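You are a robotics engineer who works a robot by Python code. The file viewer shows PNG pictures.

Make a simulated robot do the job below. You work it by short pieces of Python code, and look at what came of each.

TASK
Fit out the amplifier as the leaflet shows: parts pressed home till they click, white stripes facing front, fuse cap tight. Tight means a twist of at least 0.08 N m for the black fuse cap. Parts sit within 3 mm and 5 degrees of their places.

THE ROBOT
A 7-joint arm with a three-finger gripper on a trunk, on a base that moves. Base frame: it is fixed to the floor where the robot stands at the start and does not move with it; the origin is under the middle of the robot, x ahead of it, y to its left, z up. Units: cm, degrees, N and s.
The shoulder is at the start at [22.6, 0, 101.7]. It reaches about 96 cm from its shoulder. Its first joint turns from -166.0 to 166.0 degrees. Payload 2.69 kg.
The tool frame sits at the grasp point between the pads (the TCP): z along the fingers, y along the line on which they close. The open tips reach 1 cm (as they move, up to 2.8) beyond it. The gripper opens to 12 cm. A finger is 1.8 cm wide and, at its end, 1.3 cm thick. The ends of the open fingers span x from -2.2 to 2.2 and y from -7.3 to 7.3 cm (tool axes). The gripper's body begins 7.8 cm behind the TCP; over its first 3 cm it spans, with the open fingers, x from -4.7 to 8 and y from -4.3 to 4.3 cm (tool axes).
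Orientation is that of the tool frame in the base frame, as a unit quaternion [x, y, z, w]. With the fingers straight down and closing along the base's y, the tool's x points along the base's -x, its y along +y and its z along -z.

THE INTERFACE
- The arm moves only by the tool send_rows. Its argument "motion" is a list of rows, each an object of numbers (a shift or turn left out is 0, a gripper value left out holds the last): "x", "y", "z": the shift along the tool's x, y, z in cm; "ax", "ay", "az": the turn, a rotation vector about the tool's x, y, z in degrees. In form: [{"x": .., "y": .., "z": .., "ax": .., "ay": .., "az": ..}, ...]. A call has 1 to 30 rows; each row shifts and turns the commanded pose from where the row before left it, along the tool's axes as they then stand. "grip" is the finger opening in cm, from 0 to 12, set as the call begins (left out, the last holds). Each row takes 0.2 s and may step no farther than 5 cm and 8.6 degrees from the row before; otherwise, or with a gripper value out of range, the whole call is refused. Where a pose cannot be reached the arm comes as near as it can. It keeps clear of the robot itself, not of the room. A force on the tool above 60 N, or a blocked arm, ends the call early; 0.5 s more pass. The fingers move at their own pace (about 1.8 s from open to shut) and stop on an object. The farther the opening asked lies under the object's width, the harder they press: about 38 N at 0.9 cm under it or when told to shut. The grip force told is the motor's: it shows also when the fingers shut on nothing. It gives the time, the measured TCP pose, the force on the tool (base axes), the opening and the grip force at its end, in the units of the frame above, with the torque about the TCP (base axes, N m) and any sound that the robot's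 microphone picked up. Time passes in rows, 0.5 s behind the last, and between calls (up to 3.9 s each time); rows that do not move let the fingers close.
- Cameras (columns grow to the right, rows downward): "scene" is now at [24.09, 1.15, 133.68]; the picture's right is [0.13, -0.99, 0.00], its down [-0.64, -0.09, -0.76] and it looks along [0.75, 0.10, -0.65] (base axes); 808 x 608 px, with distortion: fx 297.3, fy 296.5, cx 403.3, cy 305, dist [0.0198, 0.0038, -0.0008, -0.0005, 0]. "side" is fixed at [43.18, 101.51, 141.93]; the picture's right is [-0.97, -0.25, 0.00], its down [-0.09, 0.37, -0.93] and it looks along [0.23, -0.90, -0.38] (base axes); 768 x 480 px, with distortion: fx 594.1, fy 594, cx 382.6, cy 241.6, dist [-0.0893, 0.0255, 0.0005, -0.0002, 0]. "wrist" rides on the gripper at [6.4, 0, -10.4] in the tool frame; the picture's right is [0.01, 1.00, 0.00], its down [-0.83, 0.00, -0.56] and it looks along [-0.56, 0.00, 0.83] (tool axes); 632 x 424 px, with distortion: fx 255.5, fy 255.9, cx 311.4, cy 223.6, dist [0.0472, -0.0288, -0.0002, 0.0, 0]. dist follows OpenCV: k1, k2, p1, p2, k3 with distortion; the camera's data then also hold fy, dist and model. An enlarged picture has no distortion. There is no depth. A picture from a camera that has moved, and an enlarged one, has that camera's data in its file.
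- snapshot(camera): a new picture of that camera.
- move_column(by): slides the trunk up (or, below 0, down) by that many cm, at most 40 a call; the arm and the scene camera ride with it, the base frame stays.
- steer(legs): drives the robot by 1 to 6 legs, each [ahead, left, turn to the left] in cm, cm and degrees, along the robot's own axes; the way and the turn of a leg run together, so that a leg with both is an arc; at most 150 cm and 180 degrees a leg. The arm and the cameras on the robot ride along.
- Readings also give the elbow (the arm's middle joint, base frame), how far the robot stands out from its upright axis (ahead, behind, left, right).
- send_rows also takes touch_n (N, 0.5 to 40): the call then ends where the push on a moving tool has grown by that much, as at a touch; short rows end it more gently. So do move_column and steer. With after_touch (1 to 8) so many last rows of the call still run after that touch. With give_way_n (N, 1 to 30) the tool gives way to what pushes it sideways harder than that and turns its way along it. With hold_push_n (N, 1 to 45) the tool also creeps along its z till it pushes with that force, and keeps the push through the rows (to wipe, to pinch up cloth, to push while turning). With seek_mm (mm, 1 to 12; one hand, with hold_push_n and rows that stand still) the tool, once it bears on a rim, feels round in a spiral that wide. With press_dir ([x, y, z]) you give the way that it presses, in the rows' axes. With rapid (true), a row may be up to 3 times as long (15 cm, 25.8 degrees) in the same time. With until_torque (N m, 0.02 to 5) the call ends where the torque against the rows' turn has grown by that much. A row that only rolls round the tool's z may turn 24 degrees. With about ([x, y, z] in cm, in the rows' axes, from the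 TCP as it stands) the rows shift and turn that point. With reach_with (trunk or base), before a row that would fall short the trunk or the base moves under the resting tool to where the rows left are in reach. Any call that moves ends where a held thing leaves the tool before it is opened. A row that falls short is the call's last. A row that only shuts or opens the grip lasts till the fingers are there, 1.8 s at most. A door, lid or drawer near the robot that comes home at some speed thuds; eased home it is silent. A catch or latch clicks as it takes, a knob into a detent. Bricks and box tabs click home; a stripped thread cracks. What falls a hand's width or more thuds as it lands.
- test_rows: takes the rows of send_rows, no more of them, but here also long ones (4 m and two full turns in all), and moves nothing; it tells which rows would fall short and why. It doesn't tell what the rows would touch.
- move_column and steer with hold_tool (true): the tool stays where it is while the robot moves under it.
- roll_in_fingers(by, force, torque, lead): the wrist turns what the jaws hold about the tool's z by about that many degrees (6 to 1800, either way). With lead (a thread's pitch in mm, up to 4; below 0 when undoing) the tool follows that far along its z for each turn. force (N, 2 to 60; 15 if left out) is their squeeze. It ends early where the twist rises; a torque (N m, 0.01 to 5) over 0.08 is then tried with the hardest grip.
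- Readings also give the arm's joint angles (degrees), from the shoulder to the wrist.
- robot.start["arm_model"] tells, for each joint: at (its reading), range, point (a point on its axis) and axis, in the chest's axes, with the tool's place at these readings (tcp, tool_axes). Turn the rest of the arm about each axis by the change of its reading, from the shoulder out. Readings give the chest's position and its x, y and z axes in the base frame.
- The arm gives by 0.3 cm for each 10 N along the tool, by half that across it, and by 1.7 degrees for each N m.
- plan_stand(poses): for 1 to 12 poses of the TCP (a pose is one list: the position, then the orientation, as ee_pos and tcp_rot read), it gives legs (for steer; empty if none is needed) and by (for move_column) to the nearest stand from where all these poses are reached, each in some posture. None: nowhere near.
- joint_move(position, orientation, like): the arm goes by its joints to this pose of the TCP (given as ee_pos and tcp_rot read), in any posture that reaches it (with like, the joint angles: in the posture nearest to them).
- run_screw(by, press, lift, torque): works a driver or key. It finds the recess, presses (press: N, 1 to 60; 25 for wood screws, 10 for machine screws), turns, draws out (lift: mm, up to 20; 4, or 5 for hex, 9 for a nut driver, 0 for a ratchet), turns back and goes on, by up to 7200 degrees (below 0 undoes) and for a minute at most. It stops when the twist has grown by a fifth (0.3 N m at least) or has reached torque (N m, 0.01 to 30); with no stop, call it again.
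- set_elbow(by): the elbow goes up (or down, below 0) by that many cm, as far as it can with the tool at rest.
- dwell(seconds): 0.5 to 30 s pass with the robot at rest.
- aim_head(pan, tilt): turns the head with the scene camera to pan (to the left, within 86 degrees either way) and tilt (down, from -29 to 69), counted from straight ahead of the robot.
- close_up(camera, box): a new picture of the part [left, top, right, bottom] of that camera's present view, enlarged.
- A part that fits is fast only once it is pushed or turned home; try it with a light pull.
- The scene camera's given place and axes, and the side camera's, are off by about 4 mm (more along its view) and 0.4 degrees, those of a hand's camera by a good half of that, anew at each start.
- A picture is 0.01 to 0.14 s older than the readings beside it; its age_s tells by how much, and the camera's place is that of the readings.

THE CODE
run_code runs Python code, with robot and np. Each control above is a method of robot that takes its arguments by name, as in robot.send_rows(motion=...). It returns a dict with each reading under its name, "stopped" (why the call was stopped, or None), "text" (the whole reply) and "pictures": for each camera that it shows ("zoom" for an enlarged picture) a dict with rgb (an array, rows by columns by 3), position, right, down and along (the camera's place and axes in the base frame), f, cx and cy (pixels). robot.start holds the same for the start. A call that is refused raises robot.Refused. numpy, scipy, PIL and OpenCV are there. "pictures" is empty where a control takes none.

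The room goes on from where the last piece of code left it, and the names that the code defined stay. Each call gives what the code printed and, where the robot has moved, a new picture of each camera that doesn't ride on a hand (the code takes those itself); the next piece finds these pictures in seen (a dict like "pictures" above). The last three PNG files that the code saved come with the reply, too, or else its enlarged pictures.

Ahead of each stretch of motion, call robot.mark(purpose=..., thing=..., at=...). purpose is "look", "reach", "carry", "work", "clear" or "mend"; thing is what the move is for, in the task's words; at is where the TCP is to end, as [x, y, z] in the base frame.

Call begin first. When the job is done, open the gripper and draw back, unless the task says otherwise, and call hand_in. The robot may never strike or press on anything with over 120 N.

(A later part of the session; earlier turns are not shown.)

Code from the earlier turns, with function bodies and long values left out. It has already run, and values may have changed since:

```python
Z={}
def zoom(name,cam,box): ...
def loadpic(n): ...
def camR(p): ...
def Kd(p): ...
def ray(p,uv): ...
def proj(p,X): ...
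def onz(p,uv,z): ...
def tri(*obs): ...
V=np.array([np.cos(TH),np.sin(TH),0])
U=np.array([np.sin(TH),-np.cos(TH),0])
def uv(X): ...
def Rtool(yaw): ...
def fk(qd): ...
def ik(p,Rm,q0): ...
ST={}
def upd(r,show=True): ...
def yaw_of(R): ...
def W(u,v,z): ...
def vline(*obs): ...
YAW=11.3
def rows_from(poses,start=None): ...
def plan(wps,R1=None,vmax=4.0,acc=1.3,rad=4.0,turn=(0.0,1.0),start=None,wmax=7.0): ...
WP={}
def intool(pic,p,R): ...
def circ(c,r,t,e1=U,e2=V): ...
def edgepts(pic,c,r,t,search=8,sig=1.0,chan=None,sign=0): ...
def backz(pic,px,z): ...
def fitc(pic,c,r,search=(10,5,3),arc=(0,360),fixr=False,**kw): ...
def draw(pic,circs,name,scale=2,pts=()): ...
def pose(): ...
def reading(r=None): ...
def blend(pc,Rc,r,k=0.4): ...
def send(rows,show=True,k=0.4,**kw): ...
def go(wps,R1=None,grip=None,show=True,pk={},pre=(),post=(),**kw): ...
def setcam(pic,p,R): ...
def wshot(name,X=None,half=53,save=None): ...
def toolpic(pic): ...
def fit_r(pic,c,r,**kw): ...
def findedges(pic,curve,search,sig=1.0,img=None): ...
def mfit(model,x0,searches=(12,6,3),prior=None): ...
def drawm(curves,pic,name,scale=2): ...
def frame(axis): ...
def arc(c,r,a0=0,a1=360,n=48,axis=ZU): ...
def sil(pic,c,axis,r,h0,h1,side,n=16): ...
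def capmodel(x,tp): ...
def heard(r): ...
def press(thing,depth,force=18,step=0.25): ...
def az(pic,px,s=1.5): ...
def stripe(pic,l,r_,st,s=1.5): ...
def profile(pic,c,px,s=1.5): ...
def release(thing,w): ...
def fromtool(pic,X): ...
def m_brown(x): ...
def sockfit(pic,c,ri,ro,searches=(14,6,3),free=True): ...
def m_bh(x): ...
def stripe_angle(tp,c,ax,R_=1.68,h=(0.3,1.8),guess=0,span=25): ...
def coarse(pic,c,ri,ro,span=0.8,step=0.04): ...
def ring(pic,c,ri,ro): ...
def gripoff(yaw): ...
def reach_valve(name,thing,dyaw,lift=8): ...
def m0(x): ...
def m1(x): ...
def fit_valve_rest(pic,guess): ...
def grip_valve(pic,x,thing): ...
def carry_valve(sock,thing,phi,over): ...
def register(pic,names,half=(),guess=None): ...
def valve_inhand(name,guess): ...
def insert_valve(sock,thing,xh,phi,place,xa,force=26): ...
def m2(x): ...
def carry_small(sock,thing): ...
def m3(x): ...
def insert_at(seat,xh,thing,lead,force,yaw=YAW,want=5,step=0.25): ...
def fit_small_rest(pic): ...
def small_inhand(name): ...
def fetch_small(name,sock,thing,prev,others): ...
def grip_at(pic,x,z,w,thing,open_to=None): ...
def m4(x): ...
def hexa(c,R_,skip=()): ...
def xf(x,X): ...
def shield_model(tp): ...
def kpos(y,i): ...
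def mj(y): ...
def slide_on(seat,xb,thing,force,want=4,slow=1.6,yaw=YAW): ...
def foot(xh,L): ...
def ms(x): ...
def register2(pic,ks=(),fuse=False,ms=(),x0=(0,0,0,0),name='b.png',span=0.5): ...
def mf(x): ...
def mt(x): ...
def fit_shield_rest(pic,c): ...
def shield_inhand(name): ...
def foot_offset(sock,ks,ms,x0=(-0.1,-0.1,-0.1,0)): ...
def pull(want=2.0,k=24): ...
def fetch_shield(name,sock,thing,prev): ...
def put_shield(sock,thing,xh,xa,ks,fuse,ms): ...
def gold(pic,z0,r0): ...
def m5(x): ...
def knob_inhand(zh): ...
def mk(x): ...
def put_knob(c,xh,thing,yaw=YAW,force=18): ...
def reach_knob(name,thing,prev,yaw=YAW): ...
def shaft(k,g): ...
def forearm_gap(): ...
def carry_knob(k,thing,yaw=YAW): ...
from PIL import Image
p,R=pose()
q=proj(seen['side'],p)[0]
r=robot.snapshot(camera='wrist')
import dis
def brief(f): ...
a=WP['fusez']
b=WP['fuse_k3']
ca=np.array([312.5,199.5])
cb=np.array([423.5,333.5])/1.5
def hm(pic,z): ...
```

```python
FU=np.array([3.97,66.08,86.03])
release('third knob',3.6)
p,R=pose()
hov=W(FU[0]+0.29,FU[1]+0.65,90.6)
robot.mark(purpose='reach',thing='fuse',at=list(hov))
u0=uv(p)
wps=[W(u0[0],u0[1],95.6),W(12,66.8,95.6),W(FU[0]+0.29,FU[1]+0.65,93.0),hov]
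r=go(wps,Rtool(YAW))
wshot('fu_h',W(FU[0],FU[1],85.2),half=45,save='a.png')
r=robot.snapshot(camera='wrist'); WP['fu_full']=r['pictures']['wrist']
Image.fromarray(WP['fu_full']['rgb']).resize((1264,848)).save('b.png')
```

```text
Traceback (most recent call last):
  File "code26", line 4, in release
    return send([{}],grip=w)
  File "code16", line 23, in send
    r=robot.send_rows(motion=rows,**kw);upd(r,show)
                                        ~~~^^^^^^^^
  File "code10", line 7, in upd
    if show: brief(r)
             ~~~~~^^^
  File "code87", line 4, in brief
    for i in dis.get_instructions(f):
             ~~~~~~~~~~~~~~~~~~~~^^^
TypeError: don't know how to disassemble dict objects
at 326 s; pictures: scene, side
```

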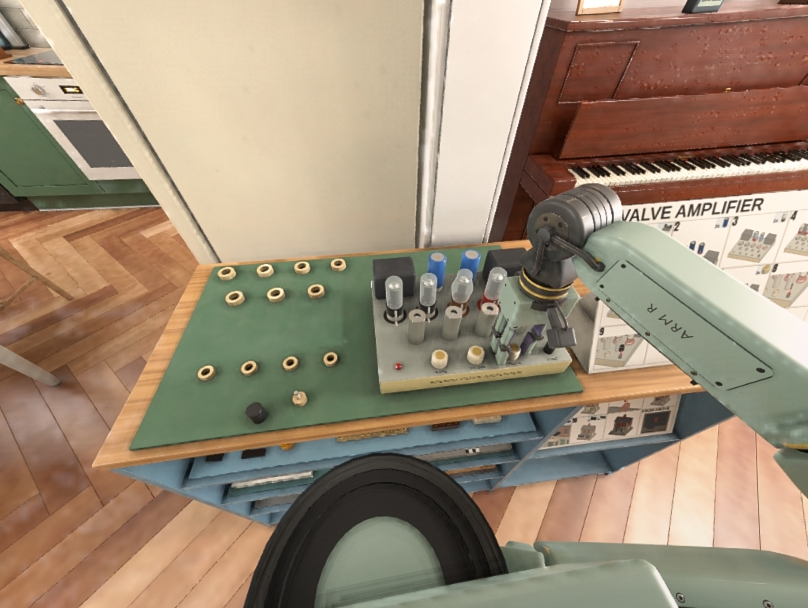

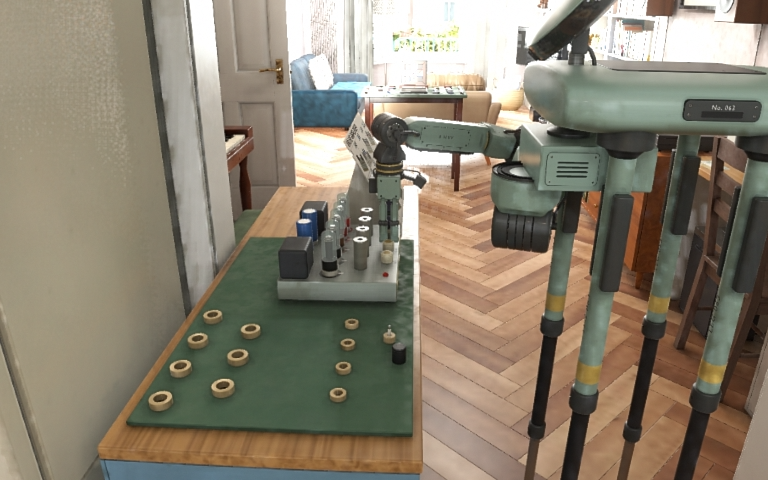

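```python
disf=brief
for f_ in (send,upd,pose,reading,heard,pull,rows_from,wshot): disf(f_)
print(ST.keys()); print({k:v for k,v in ST.items() if k not in('pictures','text')})
```

```text
send pose () UNPACK_SE: STORE_FAS:p, R rows GET_ITER: FOR_ITER:to L2 ->w p, R apply|self w get|self 'x' 0 () w get|self 'y' 0 () w get|self 'z' 0 () BUILD_LIS: () + STORE_FAS:p, R Rot from_rotvec|self np radians|self w get|self 'ax' 0 () w get|self 'ay' 0 () w get|self 'az' 0 () BUILD_LIS: () () * ->R JUMP_BACK:to L1 END_FOR: ; robot send_rows () 'motion' rows BUILD_MAP: kw DICT_MERG: CALL_FUNC: ->r upd r, show () ; blend p, R r, r 'stopped' [] TO_BOOL: POP_JUMP_:to L3 1.0 JUMP_FORW:to L4 k () UNPACK_SE: STORE_FAS:d, a show TO_BOOL: POP_JUMP_:to L5 print '   off cmd' uv d () a () ; r ret

upd ST update|self r items|self () GET_ITER: k v SWAP: BUILD_MAP: SWAP: GET_ITER: FOR_ITER:to L3 UNPACK_SE: STORE_FAS:k, v k ('pictures',) CONTAINS_: POP_JUMP_:to L2 JUMP_BACK:to L1 k, v MAP_ADD: JUMP_BACK:to L1 END_FOR: ; SWAP: ->v ->k () ; LOG append|self r items|self () GET_ITER: k v SWAP: BUILD_MAP: SWAP: GET_ITER: FOR_ITER:to L6 UNPACK_SE: STORE_FAS:k, v k 'pictures' COMPARE_O:bool(!=) POP_JUMP_:to L5 JUMP_BACK:to L4 k, v MAP_ADD: JUMP_BACK:to L4 END_FOR: ; SWAP: ->v ->k () ; show TO_BOOL: POP_JUMP_:to L7 brief r () ; r ret SWAP: ; SWAP: ->v ->k RERAISE: SWAP: ; SWAP: ->v ->k RERAISE:

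pose EST 'p' [] copy|self () EST 'R' [] BUILD_TUP: ret

reading r COPY: TO_BOOL: POP_JUMP_:to L1 ; ST ->r np array|self r 'ee_pos' [] float () Rot from_quat|self r 'tcp_rot' [] () BUILD_TUP: ret

heard r 'text' [] split|self '\n' () GET_ITER: l SWAP: BUILD_LIS: SWAP: GET_ITER: FOR_ITER:to L3 STORE_FAS:l, l startswith|self 'heard' () TO_BOOL: POP_JUMP_:to L2 JUMP_BACK:to L1 l LIST_APPE: JUMP_BACK:to L1 END_FOR: ; SWAP: ->l ret SWAP: ; SWAP: ->l RERAISE:

pull ST 'contact_force' [] 2 [] ->F ST 'ee_pos' [] 2 [] ->z0 'now the measured one' ST 'stopped' [] COPY: TO_BOOL: POP_JUMP_:to L1 ; '' CONTAINS_: POP_JUMP_:to L2 0.0 ->F range 3 () GET_ITER: FOR_ITER:to L5 ->i np clip|self F, want + k / 0.02 0.6 () ->d send dict d UNARY_NEG: ('z',) CALL_KW: BUILD_MAP: BUILD_MAP: BUILD_MAP: BUILD_LIS: () STORE_FAS:r, r 'mean force' [] 2 [] ->F F -0.65 want * COMPARE_O:bool(<) POP_JUMP_:to L4 any <code object <genexpr> at 0x7f511ddf2b30, file "code71", line 8> MAKE_FUNC: heard r () GET_ITER: () () TO_BOOL: POP_JUMP_:to L4 r 'ee_pos' [] 2 [] z0 - 0.12 COMPARE_O:bool(>) POP_JUMP_:to L4 JUMP_BACK:to L3 ; JUMP_FORW:to L6 END_FOR: ; F -0.65 want * COMPARE_O:< COPY: TO_BOOL: POP_JUMP_:to L7 ; r 'ee_pos' [] 2 [] z0 - 0.12 COMPARE_O:< COPY: TO_BOOL: POP_JUMP_:to L7 ; any <code object <genexpr> at 0x7f511ddf2c30, file "code71", line 9> MAKE_FUNC: heard r () GET_ITER: () () TO_BOOL: UNARY_NOT: ->ok print 'pull' F 'rose' round r 'ee_pos' [] 2 [] z0 - 2 () 'holds' ok () ; ok ret

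rows_from start COPY: TO_BOOL: POP_JUMP_:to L1 ; pose () UNPACK_SE: STORE_FAS:p, R BUILD_LIS: ->rows poses GET_ITER: FOR_ITER:to L3 UNPACK_SE: STORE_FAS:p2, R2 R inv|self () apply|self p2, p - () ->d np degrees|self R inv|self () R2 * as_rotvec|self () () ->a rows append|self dict float d 0 [] () float d 1 [] () float d 2 [] () float a 0 [] () float a 1 [] () float a 2 [] () ('x', 'y', 'z', 'ax', 'ay', 'az') CALL_KW: () ; p2, R2 STORE_FAS:R, p JUMP_BACK:to L2 END_FOR: ; rows ret

wshot pose () UNPACK_SE: STORE_FAS:p, R X POP_JUMP_:to L1 robot snapshot|self 'wrist' ('camera',) CALL_KW: 'pictures' [] 'wrist' [] ->pic JUMP_FORW:to L2 proj setcam dict W0 () p, R () X () 0 [] STORE_FAS:c, half 424 * 632 / ->hy int np clip|self c 0 [] half - 0 632 2 half * - () () ->x0 int np clip|self c 1 [] hy - 0 424 2 hy * - () () ->y0 robot close_up|self 'wrist' x0, y0 int x0 2 half * + () int y0 2 hy * + () BUILD_LIS: ('camera', 'box') CALL_KW: 'pictures' [] 'zoom' [] ->pic dict pic () ->pic ('position', 'right', 'down', 'along') GET_ITER: k SWAP: BUILD_MAP: SWAP: GET_ITER: FOR_ITER:to L4 STORE_FAS:k, k pic, k [] MAP_ADD: JUMP_BACK:to L3 END_FOR: ; SWAP: ->k pic 'raw' STORE_SUB: setcam pic, p R () ; pic WP name STORE_SUB: save TO_BOOL: POP_JUMP_:to L5 Image fromarray|self cv2 resize|self pic 'rgb' [] None 1.5 1.5 cv2 INTER_CUBIC ('fx', 'fy', 'interpolation') CALL_KW: () save|self save () ; pic ret SWAP: ; SWAP: ->k RERAISE:

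dict_keys(['stopped', 'text', 'time_s', 'ee_pos', 'tcp_rot', 'contact_force', 'torque', 'grip_width', 'grasp_force', 'joint angles', 'elbow', 'trunk travel left (down, up)', 'robot x, y, heading', 'stands out', 'chest position', 'chest axes', 'head pan, tilt', "joints allow a turn about the tool's z of", 'mean force', 'stopped in row 7', 'heard', 'stopped in row 11', 'stopped in row 13', 'stopped in row 12', 'stopped in row 9', 'stopped in row 19', 'the tool went since the first touch', 'stopped in row 4', 'stopped in row 5', 'stopped in row 6'])
{'stopped': None, 'time_s': 326.3, 'ee_pos': [74.28, -27.39, 91.25], 'tcp_rot': [-0.097, 0.995, -0.008, 0.002], 'contact_force': [-0.6, -0.3, -0.5], 'torque': [0.01, -0.02, -0.02], 'grip_width': 3.57, 'grasp_force': 0.0, 'joint angles': [106.6, 98.0, -71.4, 128.0, -73.1, 99.7, -155.3], 'elbow': [43.38, -45.15, 107.79], 'trunk travel left (down, up)': [-59.4, 1.9], 'robot x, y, heading': [21.35, -13.91, 11.8], 'stands out': [54.1, 30.6, 30.6, 42.0], 'chest position': [33.33, -11.41, 101.73], 'chest axes': [[0.9786, 0.2058, 0.0], [-0.2058, 0.9786, 0.0], [0.0, 0.0, 1.0]], 'head pan, tilt': [-8.0, 47.9], "joints allow a turn about the tool's z of": [100.0, -20.0], 'mean force': [-0.07, 0.15, -0.15], 'stopped in row 7': "the force on the tool changed by as much as was asked; the commanded pose now lies on the row's line, as far along as the tool got", 'heard': 'snap', 'stopped in row 11': "the force on the tool changed by as much as was asked; the commanded pose now lies on the row's line, as far along as the tool got", 'stopped in row 13': "the force on the tool changed by as much as was asked; the commanded pose now lies on the row's line, as far along as the tool got", 'stopped in row 12': "the force on the tool changed by as much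 as was asked; the commanded pose now lies on the row's line, as far along as the tool got", 'stopped in row 9': "the force on the tool changed by as much as was asked; the commanded pose now lies on the row's line, as far along as the tool got", 'stopped in row 19': "the force on the tool changed by as much as was asked; the commanded pose now lies on the row's line, as far along as the tool got", 'the tool went since the first touch': [0.01, -0.04, -0.09], 'stopped in row 4': 'it sank and bears again, or is held from two sides; the commanded pose is now the measured one', 'stopped in row 5': "the force on the tool changed by as much as was asked; the commanded pose now lies on the row's line, as far along as the tool got", 'stopped in row 6': "the force on the tool changed by as much as was asked; the commanded pose now lies on the row's line, as far along as the tool got"}
at 326 s; pictures: none, as the robot has not moved
```

```python
def brief(r):
    p_,R_=reading(r); x_=R_.apply([1,0,0]); z_=R_.apply([0,0,1])
    yaw_=np.degrees(np.arctan2(-x_[1],-x_[0])); F_=np.array(r['contact_force'],float)
    print('t=%.1f uvz=%s yaw=%.1f lean_uv=%s Fuvz=%s T=%s w=%.2f gf=%.1f elb=%s j7=%.1f stop=%s'%(r['time_s'],np.round(uv(p_),2),yaw_,np.round(np.degrees([z_@U,z_@V]),2),np.round([F_@U,F_@V,F_[2]],2),r['torque'],r['grip_width'],r['grasp_force'],np.round(uv(np.array(r['elbow']))),r['joint angles'][6],r['stopped']))
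    known=('time_s','ee_pos','tcp_rot','contact_force','torque','grip_width','grasp_force','joint angles','elbow','trunk travel','robot x','stands out','chest','head pan','joints allow')
    ex=[l for l in r['text'].split('\n') if l.strip() and not l.startswith(known)]
    if ex: print('   >>',ex)
brief(ST)
p,R=pose(); print(uv(p))
hov=W(FU[0]+0.29,FU[1]+0.65,90.6)
robot.mark(purpose='reach',thing='fuse',at=list(hov))
u0=uv(p)
wps=[W(u0[0],u0[1],95.6),W(12,66.8,95.6),W(FU[0]+0.29,FU[1]+0.65,93.0),hov]
r=go(wps,Rtool(YAW))
wshot('fu_h',W(FU[0],FU[1],85.2),half=45,save='a.png')
r=robot.snapshot(camera='wrist'); WP['fu_full']=r['pictures']['wrist']
Image.fromarray(WP['fu_full']['rgb']).resize((1264,848)).save('b.png')
```

```text
t=326.3 uvz=[41.41 67.47 91.25] yaw=11.1 lean_uv=[0.94 0.14] Fuvz=[ 0.18 -0.65 -0.5 ] T=[0.01, -0.02, -0.02] w=3.57 gf=0.0 elb=[ 53.  34. 108.] j7=-155.3 stop=None
   >> ['mean force: [-0.07, 0.15, -0.15]']
[41.41 67.47 91.37]
t=329.4 uvz=[ 4.12 66.67 90.56] yaw=11.1 lean_uv=[-0.08  0.35] Fuvz=[-0.02 -0.1  -0.9 ] T=[-0.02, -0.04, 0.01] w=3.57 gf=0.1 elb=[ 40.  66. 114.] j7=-85.7 stop=None
   off cmd [-0.14 -0.06 -0.04] [ 0.15 -0.33 -0.16]
at 329 s; pictures: scene, side, a.png, b.png
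```

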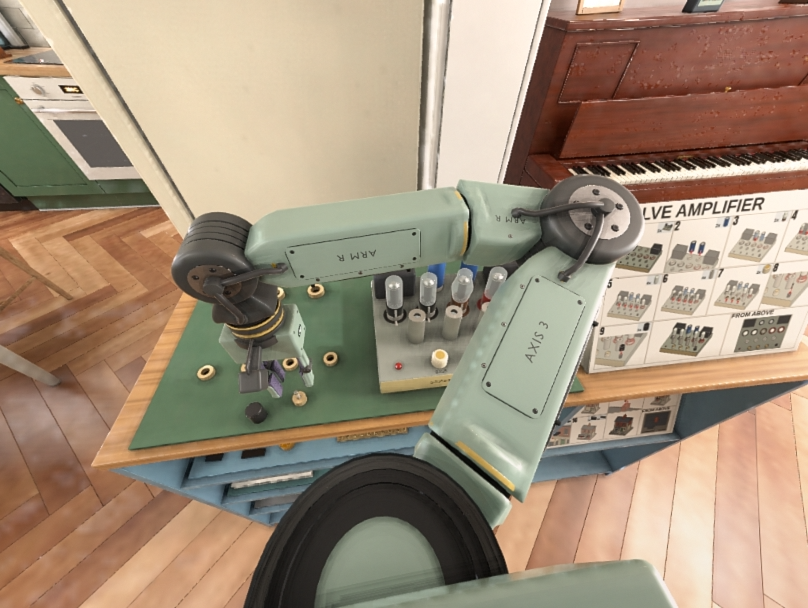

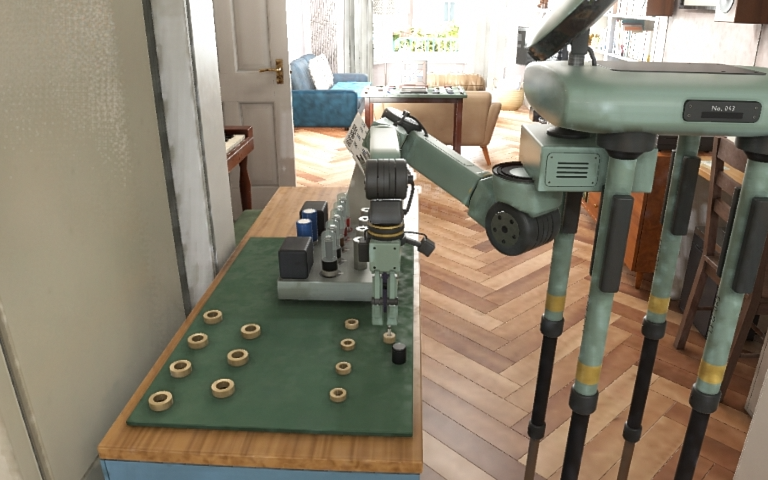

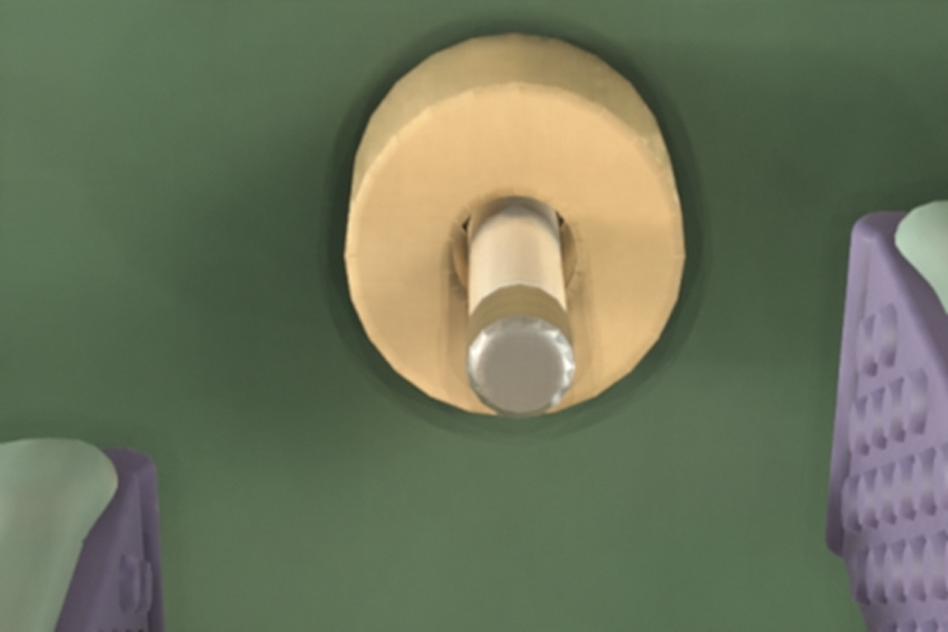

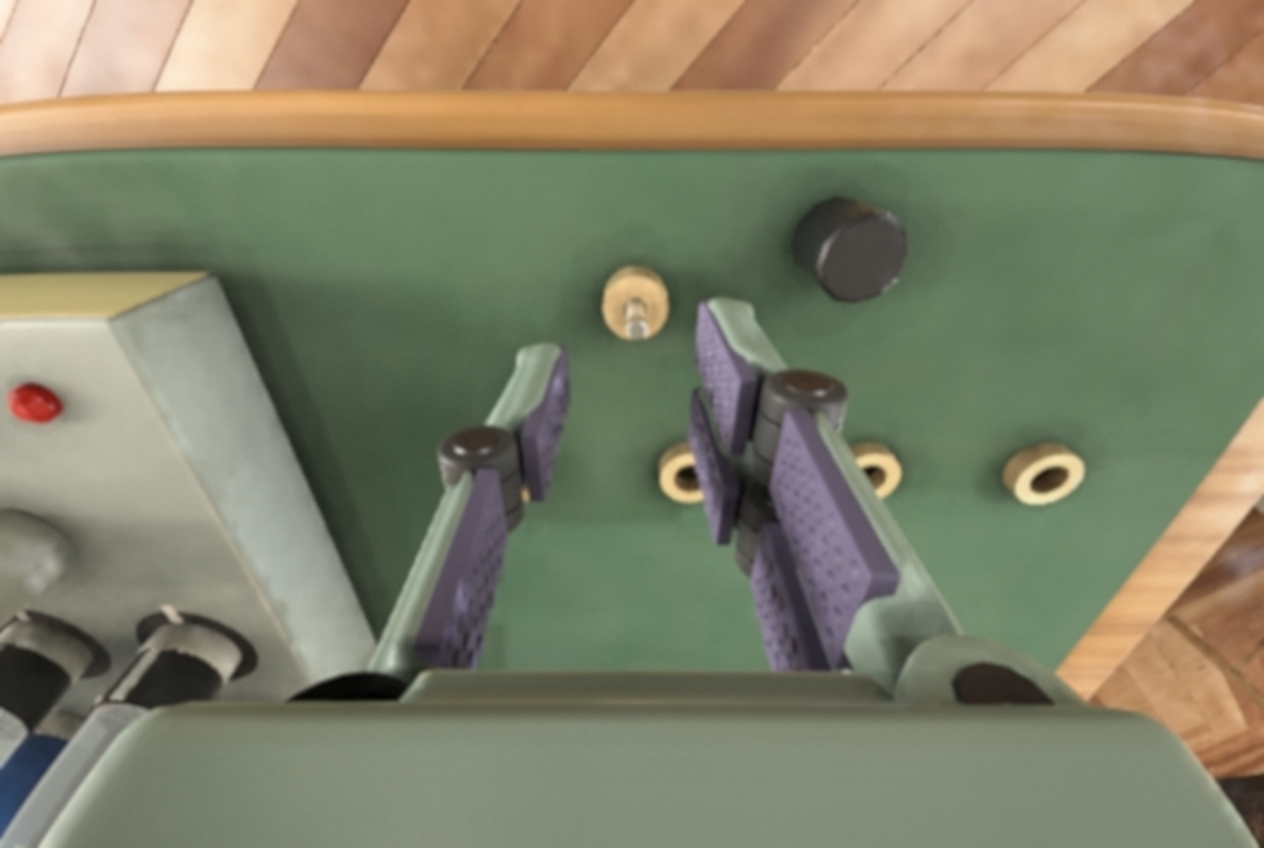

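```python
zoom('fing2','side',[357,308,421,348]); Image.fromarray(Z['fing2']['rgb']).save('a.png')
zoom('l9','scene',[590,312,660,372]); zoom('l8','scene',[756,256,808,312])
im9=Z['l9']['rgb']; im8=Z['l8']['rgb']; print(im9.shape,im8.shape)
Image.fromarray(im9).save('b.png'); Image.fromarray(im8).save('c.png')
pic=WP['fu_h']
def fm(x):
    c=W(x[0],x[1],86.03); cr=W(x[3],x[4],84.15)
    return [(pic,arc(c,x[2])),(pic,arc(cr,x[5],-30,210))]
s=uv(onz(pic,np.array([521,366])/1.5,86.03)); s2=uv(onz(pic,np.array([515,247])/1.5,84.15)); print(s,s2)
print(mfit(fm,[s[0],s[1],0.32,s2[0],s2[1],1.1],(6,4,2)))
print(uv(pose()[0]))
```

```text
(609, 808, 3) (609, 808, 3)
[ 3.76 66.02 86.03] [ 3.76 65.95 84.15]
(array([ 3.77, 66.02,  0.31,  3.76, 66.  ,  1.08]), 0.29600956963500336)
[ 4.21 66.71 90.58]
at 329 s; pictures: a.png, b.png, c.png
```

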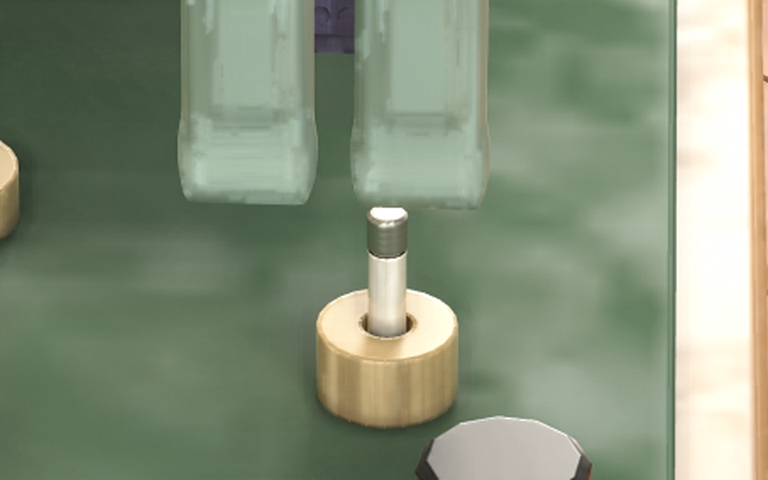

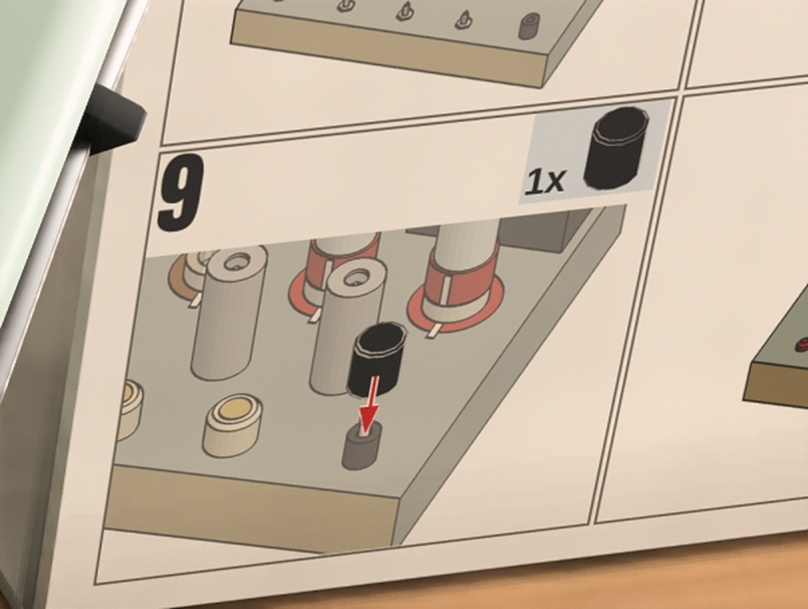

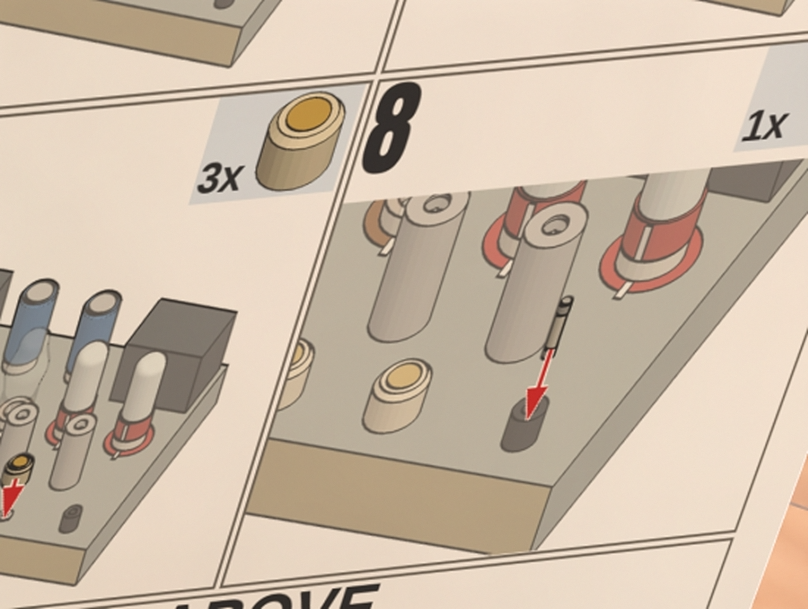

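```python
tg=W(3.77+0.29,66.02+0.65,87.75)
robot.mark(purpose='reach',thing='fuse',at=list(tg))
r=go([tg],Rtool(YAW),grip=1.8,pk=dict(vmax=5))
r=send([{}],grip=0.2)
wshot('fu_g',W(3.77,66.02,85.2),half=45,save='a.png')
zoom('fing3','side',[357,308,421,348]); Image.fromarray(Z['fing3']['rgb']).save('b.png')
zoom('fz3','scene',[270,375,330,420]); Image.fromarray(Z['fz3']['rgb']).save('c.png')
```

```text
t=330.5 uvz=[ 4.02 66.67 87.87] yaw=11.1 lean_uv=[-0.02 -0.23] Fuvz=[-0.53  0.41 -0.7 ] T=[-0.02, -0.03, 0.01] w=1.77 gf=0.1 elb=[ 40.  67. 113.] j7=-85.1 stop=None
   off cmd [-0.04  0.    0.12] [-0.02  0.23 -0.16]
t=331.4 uvz=[ 4.02 66.67 87.86] yaw=11.1 lean_uv=[-0.02 -0.23] Fuvz=[-0.29 -0.45 -0.4 ] T=[0.0, 0.03, 0.01] w=0.64 gf=37.6 elb=[ 40.  67. 113.] j7=-85.1 stop=None
   >> ['mean force: [0.32, -0.03, 0.07]']
   off cmd [-0.02  0.    0.06] [-0.01  0.14 -0.1 ]
at 331 s; pictures: scene, side, a.png, b.png, c.png
```

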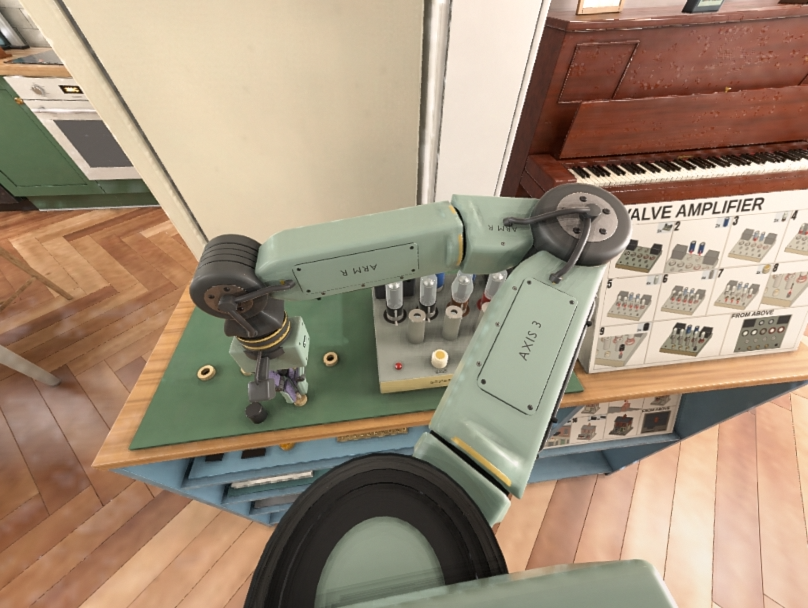

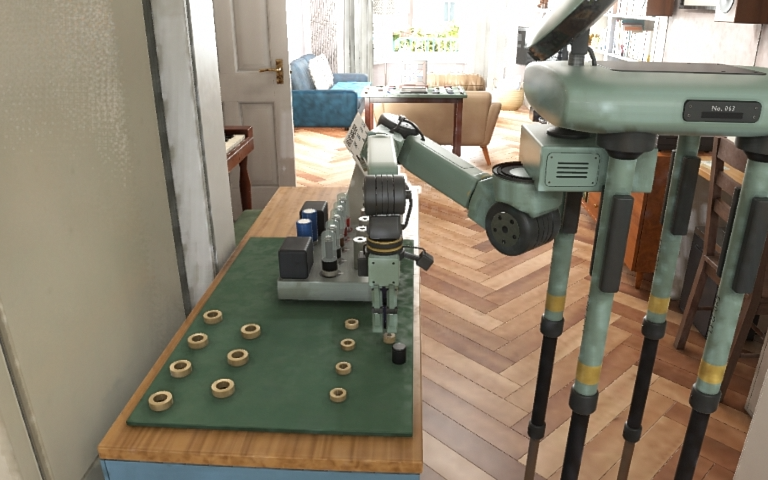

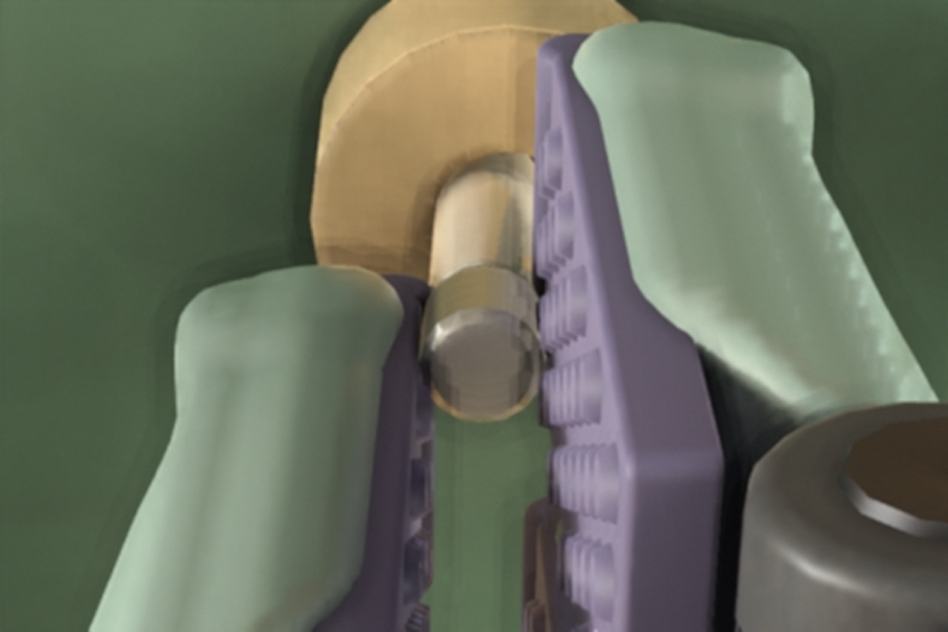

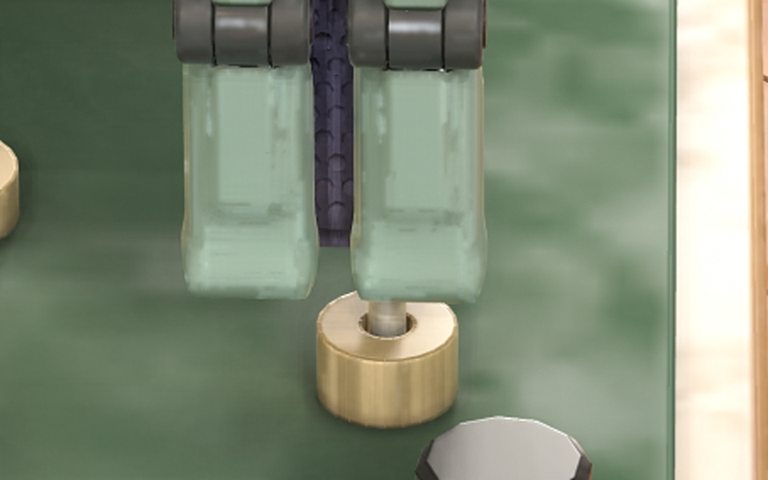

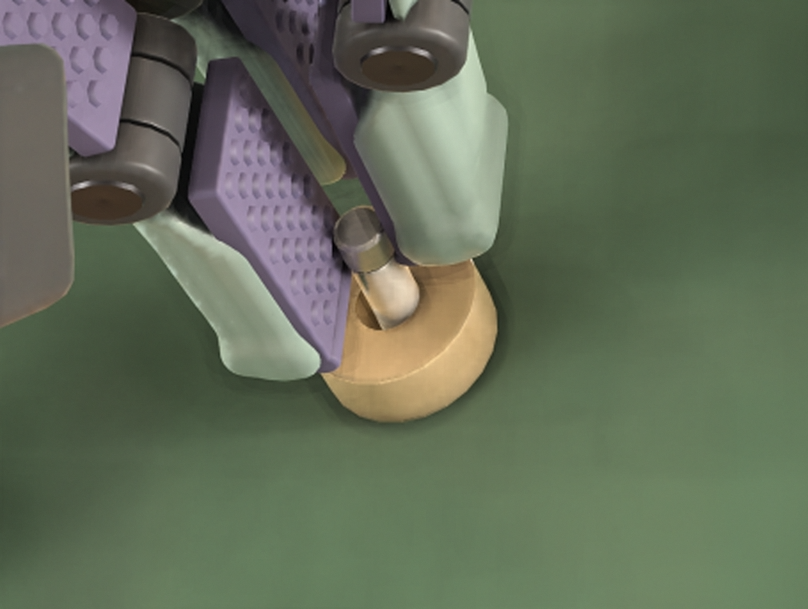

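```python
HO=np.array([48.03,67.5,89.6])
p,R=pose(); u0=uv(p)
hov=W(HO[0]+0.2,HO[1]+0.65,96.0)
robot.mark(purpose='carry',thing='fuse',at=list(hov))
wps=[W(u0[0],u0[1],93.5),W(14,67.0,97.4),W(44,67.7,97.4),hov]
r=go(wps,Rtool(YAW))
wshot('fu_hold',W(HO[0],HO[1],90.8),half=45,save='a.png')
q=proj(seen['side'],W(HO[0],HO[1],91))[0]
zoom('fs4','side',[int(q[0]-32),int(q[1]-20),int(q[0]+32),int(q[1]+20)]); Image.fromarray(Z['fs4']['rgb']).save('b.png')
q=proj(seen['scene'],W(HO[0],HO[1],91))[0]
zoom('fz4','scene',[int(q[0]-30),int(q[1]-22),int(q[0]+30),int(q[1]+23)]); Image.fromarray(Z['fz4']['rgb']).save('c.png')
```

```text
t=335.1 uvz=[48.29 68.16 96.12] yaw=11.6 lean_uv=[0.24 0.09] Fuvz=[-0.39  0.59 -0.5 ] T=[-0.03, -0.01, 0.01] w=0.64 gf=36.5 elb=[ 52.  33. 109.] j7=-168.4 stop=None
   off cmd [0.06 0.01 0.12] [-0.22 -0.14  0.29]
at 335 s; pictures: scene, side, a.png, b.png, c.png
```

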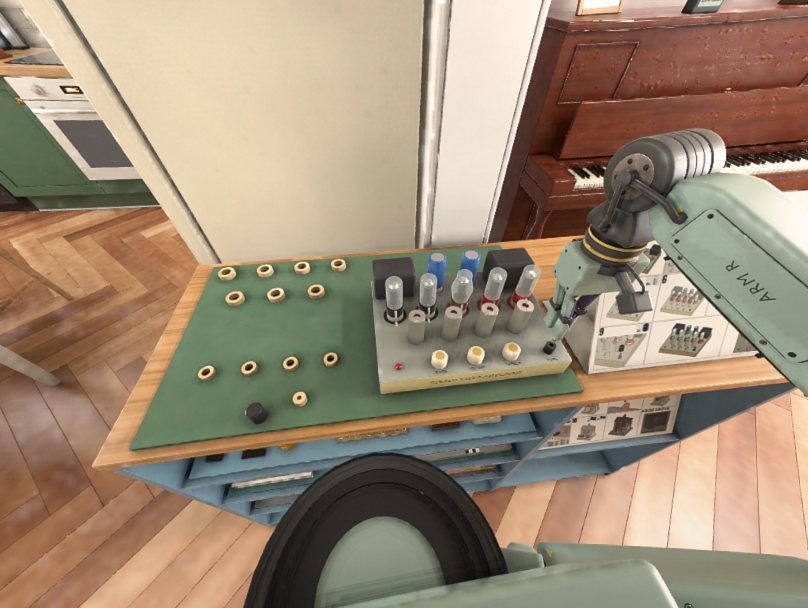

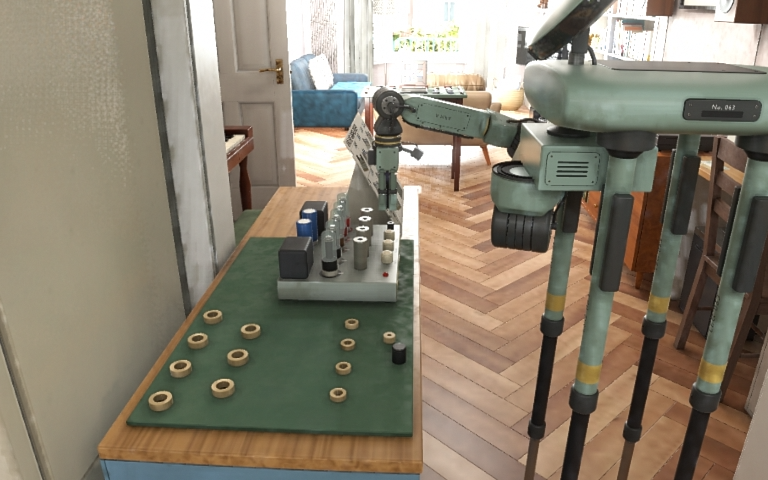

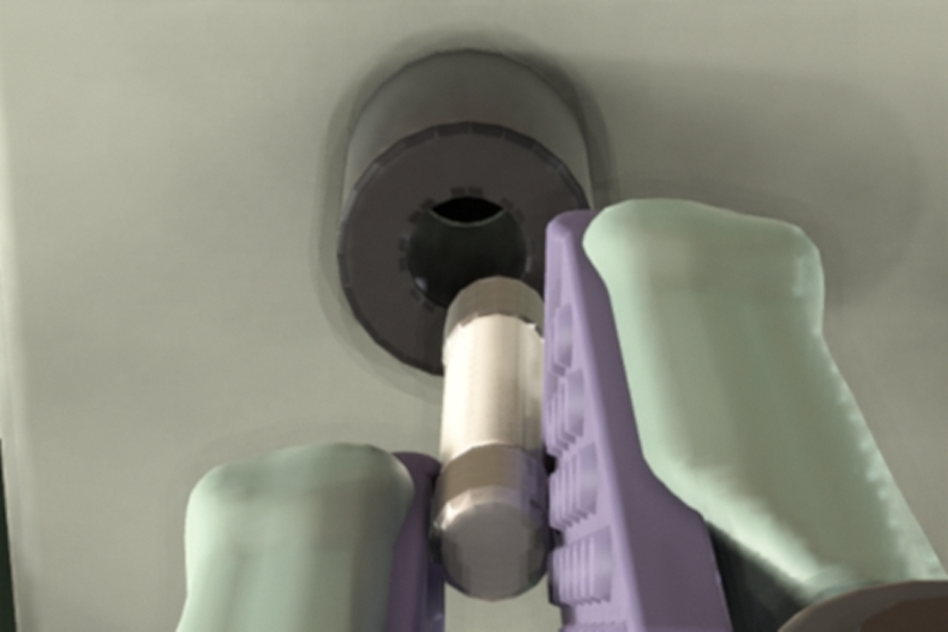

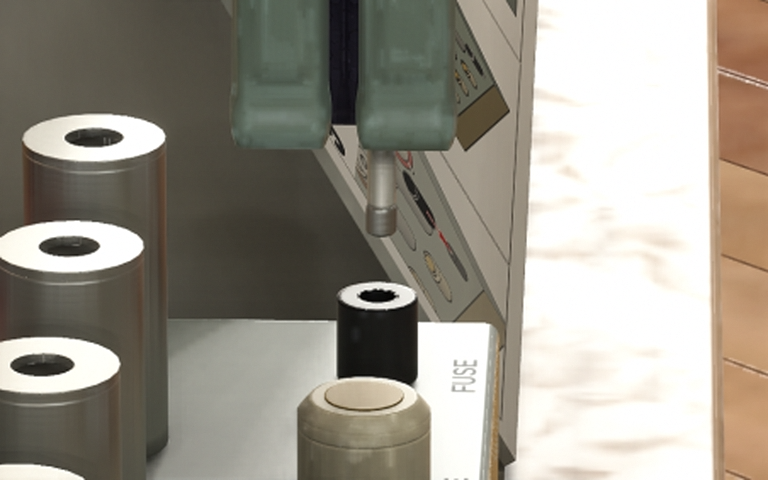

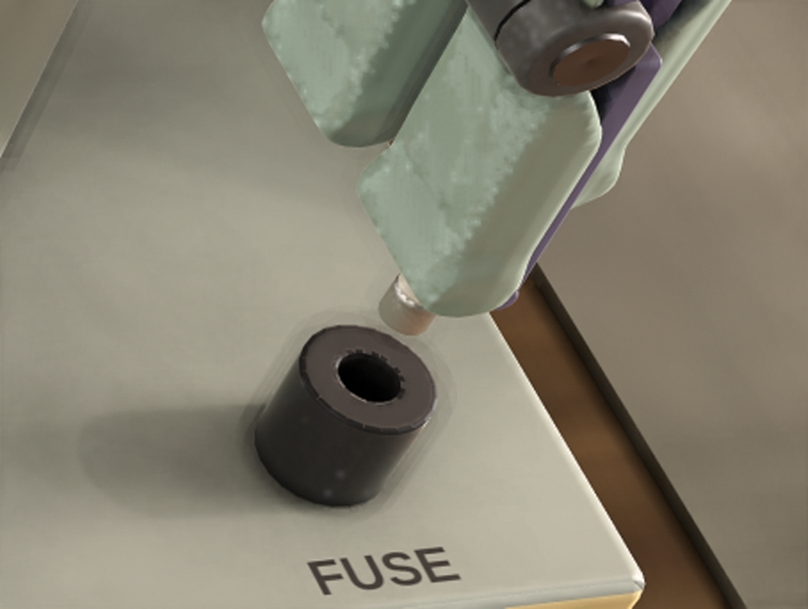

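```python
pic=WP['fu_hold']; p,R=pose(); print(uv(p))
zt=uv(p)[2]
def fm(x):
    zb=zt-5.0+x[7]
    cb=W(x[0],x[1],zb); ct=W(x[2],x[3],zb+3.17); ax=(ct-cb)/np.linalg.norm(ct-cb)
    h=W(x[4],x[5],89.6+x[8])
    return [(pic,arc(cb+0.04*ax,0.315,*AR1,axis=ax)),(pic,arc(ct-0.05*ax,0.315,*AR2,axis=ax)),(pic,sil(pic,cb,ax,0.30,0.8,2.4,1)),(pic,arc(h,x[6],*AR3))]
# find which angles are which side
for a_ in (0,90,180,270): print(a_, np.round(proj(pic,arc(W(48,67.5,89.6),0.8,a_,a_+1,2))[0]*1.5))
for s_ in (1,-1): print(s_, np.round(proj(pic,sil(pic,W(48,67.5,91.1),np.array([0,0,1.]),0.3,0.8,2.4,s_))[0]*1.5))
```

```text
[48.25 68.15 96.05]
0 [361. 253.]
90 [485. 373.]
180 [612. 255.]
270 [489. 127.]
1 [438. 389.]
-1 [543. 385.]
at 335 s; pictures: none, as the robot has not moved
```

```python
EZ=np.array([0,0,1.])
def fm(x):
    zb=zt-5.0
    cb=W(x[0],x[1],zb); ct=W(x[2],x[3],zb+3.17); ax=(ct-cb)/np.linalg.norm(ct-cb)
    h=W(x[4],x[5],89.6)
    return [(pic,arc(cb+0.04*ax,0.31,215,350)),(pic,arc(ct-0.05*ax,0.31,20,160)),(pic,sil(pic,cb,ax,0.295,0.8,2.4,1)),(pic,arc(h,x[6],225,420)),(pic,arc(h,0.38,300,400))]
s=uv(onz(pic,np.array([467,251])/1.5,89.6)); print(s)
sb=uv(onz(pic,np.array([497,327])/1.5,zt-5.0)); st=uv(onz(pic,np.array([492,542])/1.5,zt-1.83)); print(sb,st)
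x,e=mfit(fm,[sb[0],sb[1],st[0],st[1],s[0],s[1],0.82],(6,4,2)); print(x,e)
drawm(fm(x),pic,'a.png')
# side picture: relative v and z
sp=Z['fs4']
def onu(pc,px,u):
    o=np.array(pc['position']); d=onz(pc,px,80.)-o
    return uv(o+d*(u-uv(o)[0])/(uv(o+d)[0]-uv(o)[0]))
print('holder top',onu(sp,(377.5,295),48.1),'holder base',onu(sp,(377.5,373),48.1),'fuse bottom',onu(sp,(381.5,231),47.95),'fuse at fingers',onu(sp,(381,152),47.95))
print('tri holder',uv(tri((sp,(377.5,295)),(Z['fz4'],(369.5,376.5)))),'tri fuse',uv(tri((sp,(381.5,231)),(Z['fz4'],(405,313)))))
```

```text
[48.12 67.48 89.6 ]
[47.95 67.45 91.05] [48.02 67.37 94.22]
[47.95 67.43 48.01 67.4  48.12 67.5   0.84] 0.2603683259366731
holder top [48.1  67.8  89.84] holder base [48.1  67.79 88.1 ] fuse bottom [47.95 67.72 91.32] fuse at fingers [47.95 67.73 93.05]
Traceback (most recent call last):
  File "code96", line 17, in <module>
    print('tri holder',uv(tri((sp,(377.5,295)),(Z['fz4'],(369.5,376.5)))),'tri fuse',uv(tri((sp,(381.5,231)),(Z['fz4'],(405,313)))))
                       ~~^^^^^^^^^^^^^^^^^^^^^^^^^^^^^^^^^^^^^^^^^^^^^^^^
  File "code8", line 4, in uv
    def uv(X): X=np.array(X);return np.array([X@U,X@V,X[2]])
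                 ~~~~~~~~^^^
ValueError: setting an array element with a sequence. The requested array has an inhomogeneous shape after 1 dimensions. The detected shape was (2,) + inhomogeneous part.
at 335 s; pictures: a.png
```

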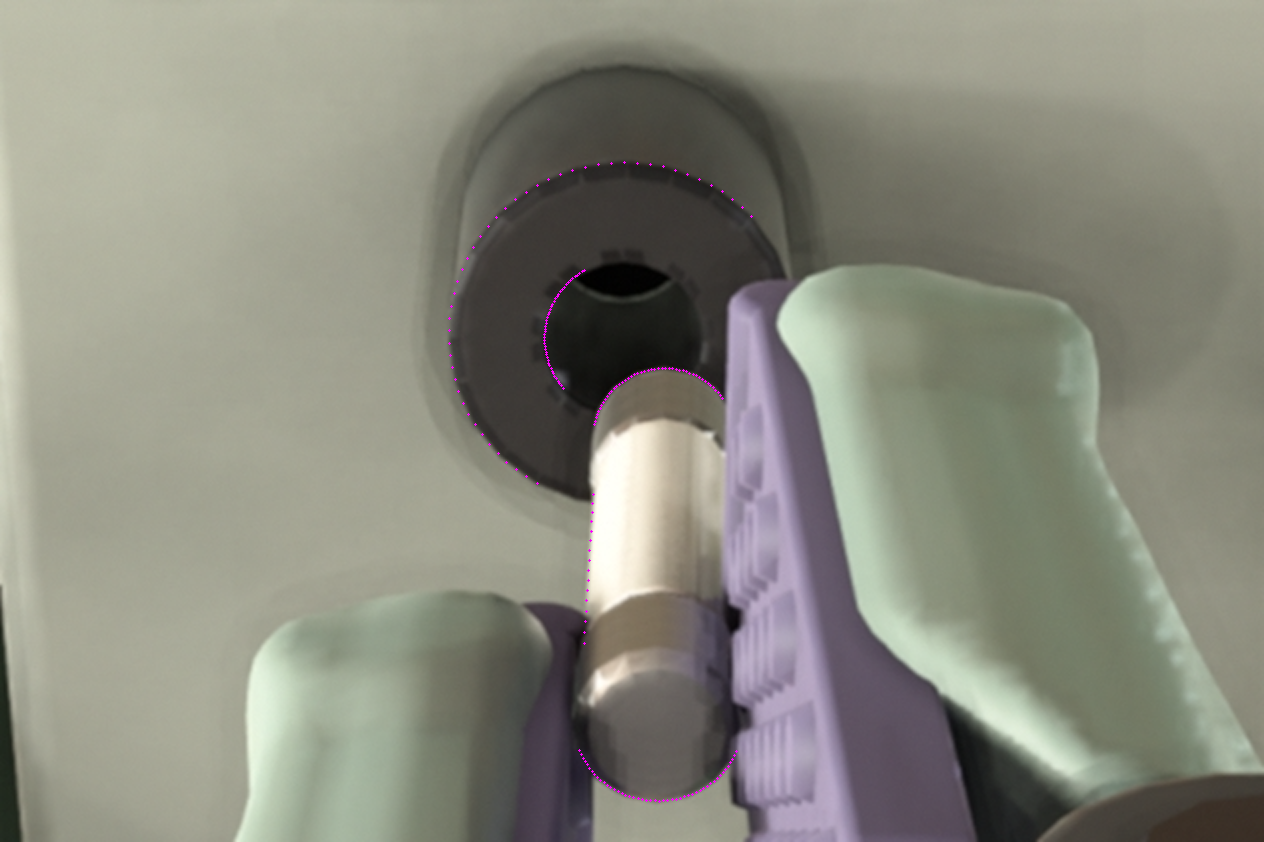

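```python
p,R=pose(); u0=uv(p)
tg=W(u0[0]+0.16,u0[1]+0.075,u0[2]-1.15)
robot.mark(purpose='carry',thing='fuse',at=list(tg-[0,0,2.2]))
r=go([tg],R,pk=dict(vmax=3))
wshot('fu_hold2',W(HO[0],HO[1],90.4),half=45,save='a.png')
q=proj(seen['side'],W(HO[0],HO[1],91))[0]
zoom('fs5','side',[int(q[0]-32),int(q[1]-20),int(q[0]+32),int(q[1]+20)]); Image.fromarray(Z['fs5']['rgb'][150:400,250:500]).resize((750,750),Image.BICUBIC).save('b.png')
pic=WP['fu_hold2']; p,R=pose(); zt=uv(p)[2]; print(uv(p))
def fm(x):
    zb=zt-5.0
    cb=W(x[0],x[1],zb); ct=W(x[2],x[3],zb+3.17); ax=(ct-cb)/np.linalg.norm(ct-cb)
    h=W(x[4],x[5],89.6)
    return [(pic,arc(cb+0.04*ax,0.31,215,350)),(pic,arc(ct-0.05*ax,0.31,20,160)),(pic,sil(pic,cb,ax,0.295,0.8,2.4,1)),(pic,arc(h,0.84,240,410))]
d=uv(p)-u0
x2,e=mfit(fm,[x[0]+d[0],x[1]+d[1],x[2]+d[0],x[3]+d[1],x[4],x[5]],(10,5,2)); print(x2,e)
drawm(fm(x2),pic,'a.png')
```

```text
t=335.9 uvz=[48.5  68.29 94.97] yaw=11.6 lean_uv=[0.24 0.09] Fuvz=[-0.18  0.65 -0.5 ] T=[0.02, 0.01, 0.0] w=0.64 gf=37.2 elb=[ 52.  34. 109.] j7=-168.3 stop=None
   off cmd [0.09 0.06 0.07] [-0.13 -0.08  0.18]
[48.45 68.25 94.93]
[48.16 67.54 48.21 67.5  48.19 67.44] 0.24791323760136255
at 336 s; pictures: scene, side, b.png, a.png
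```

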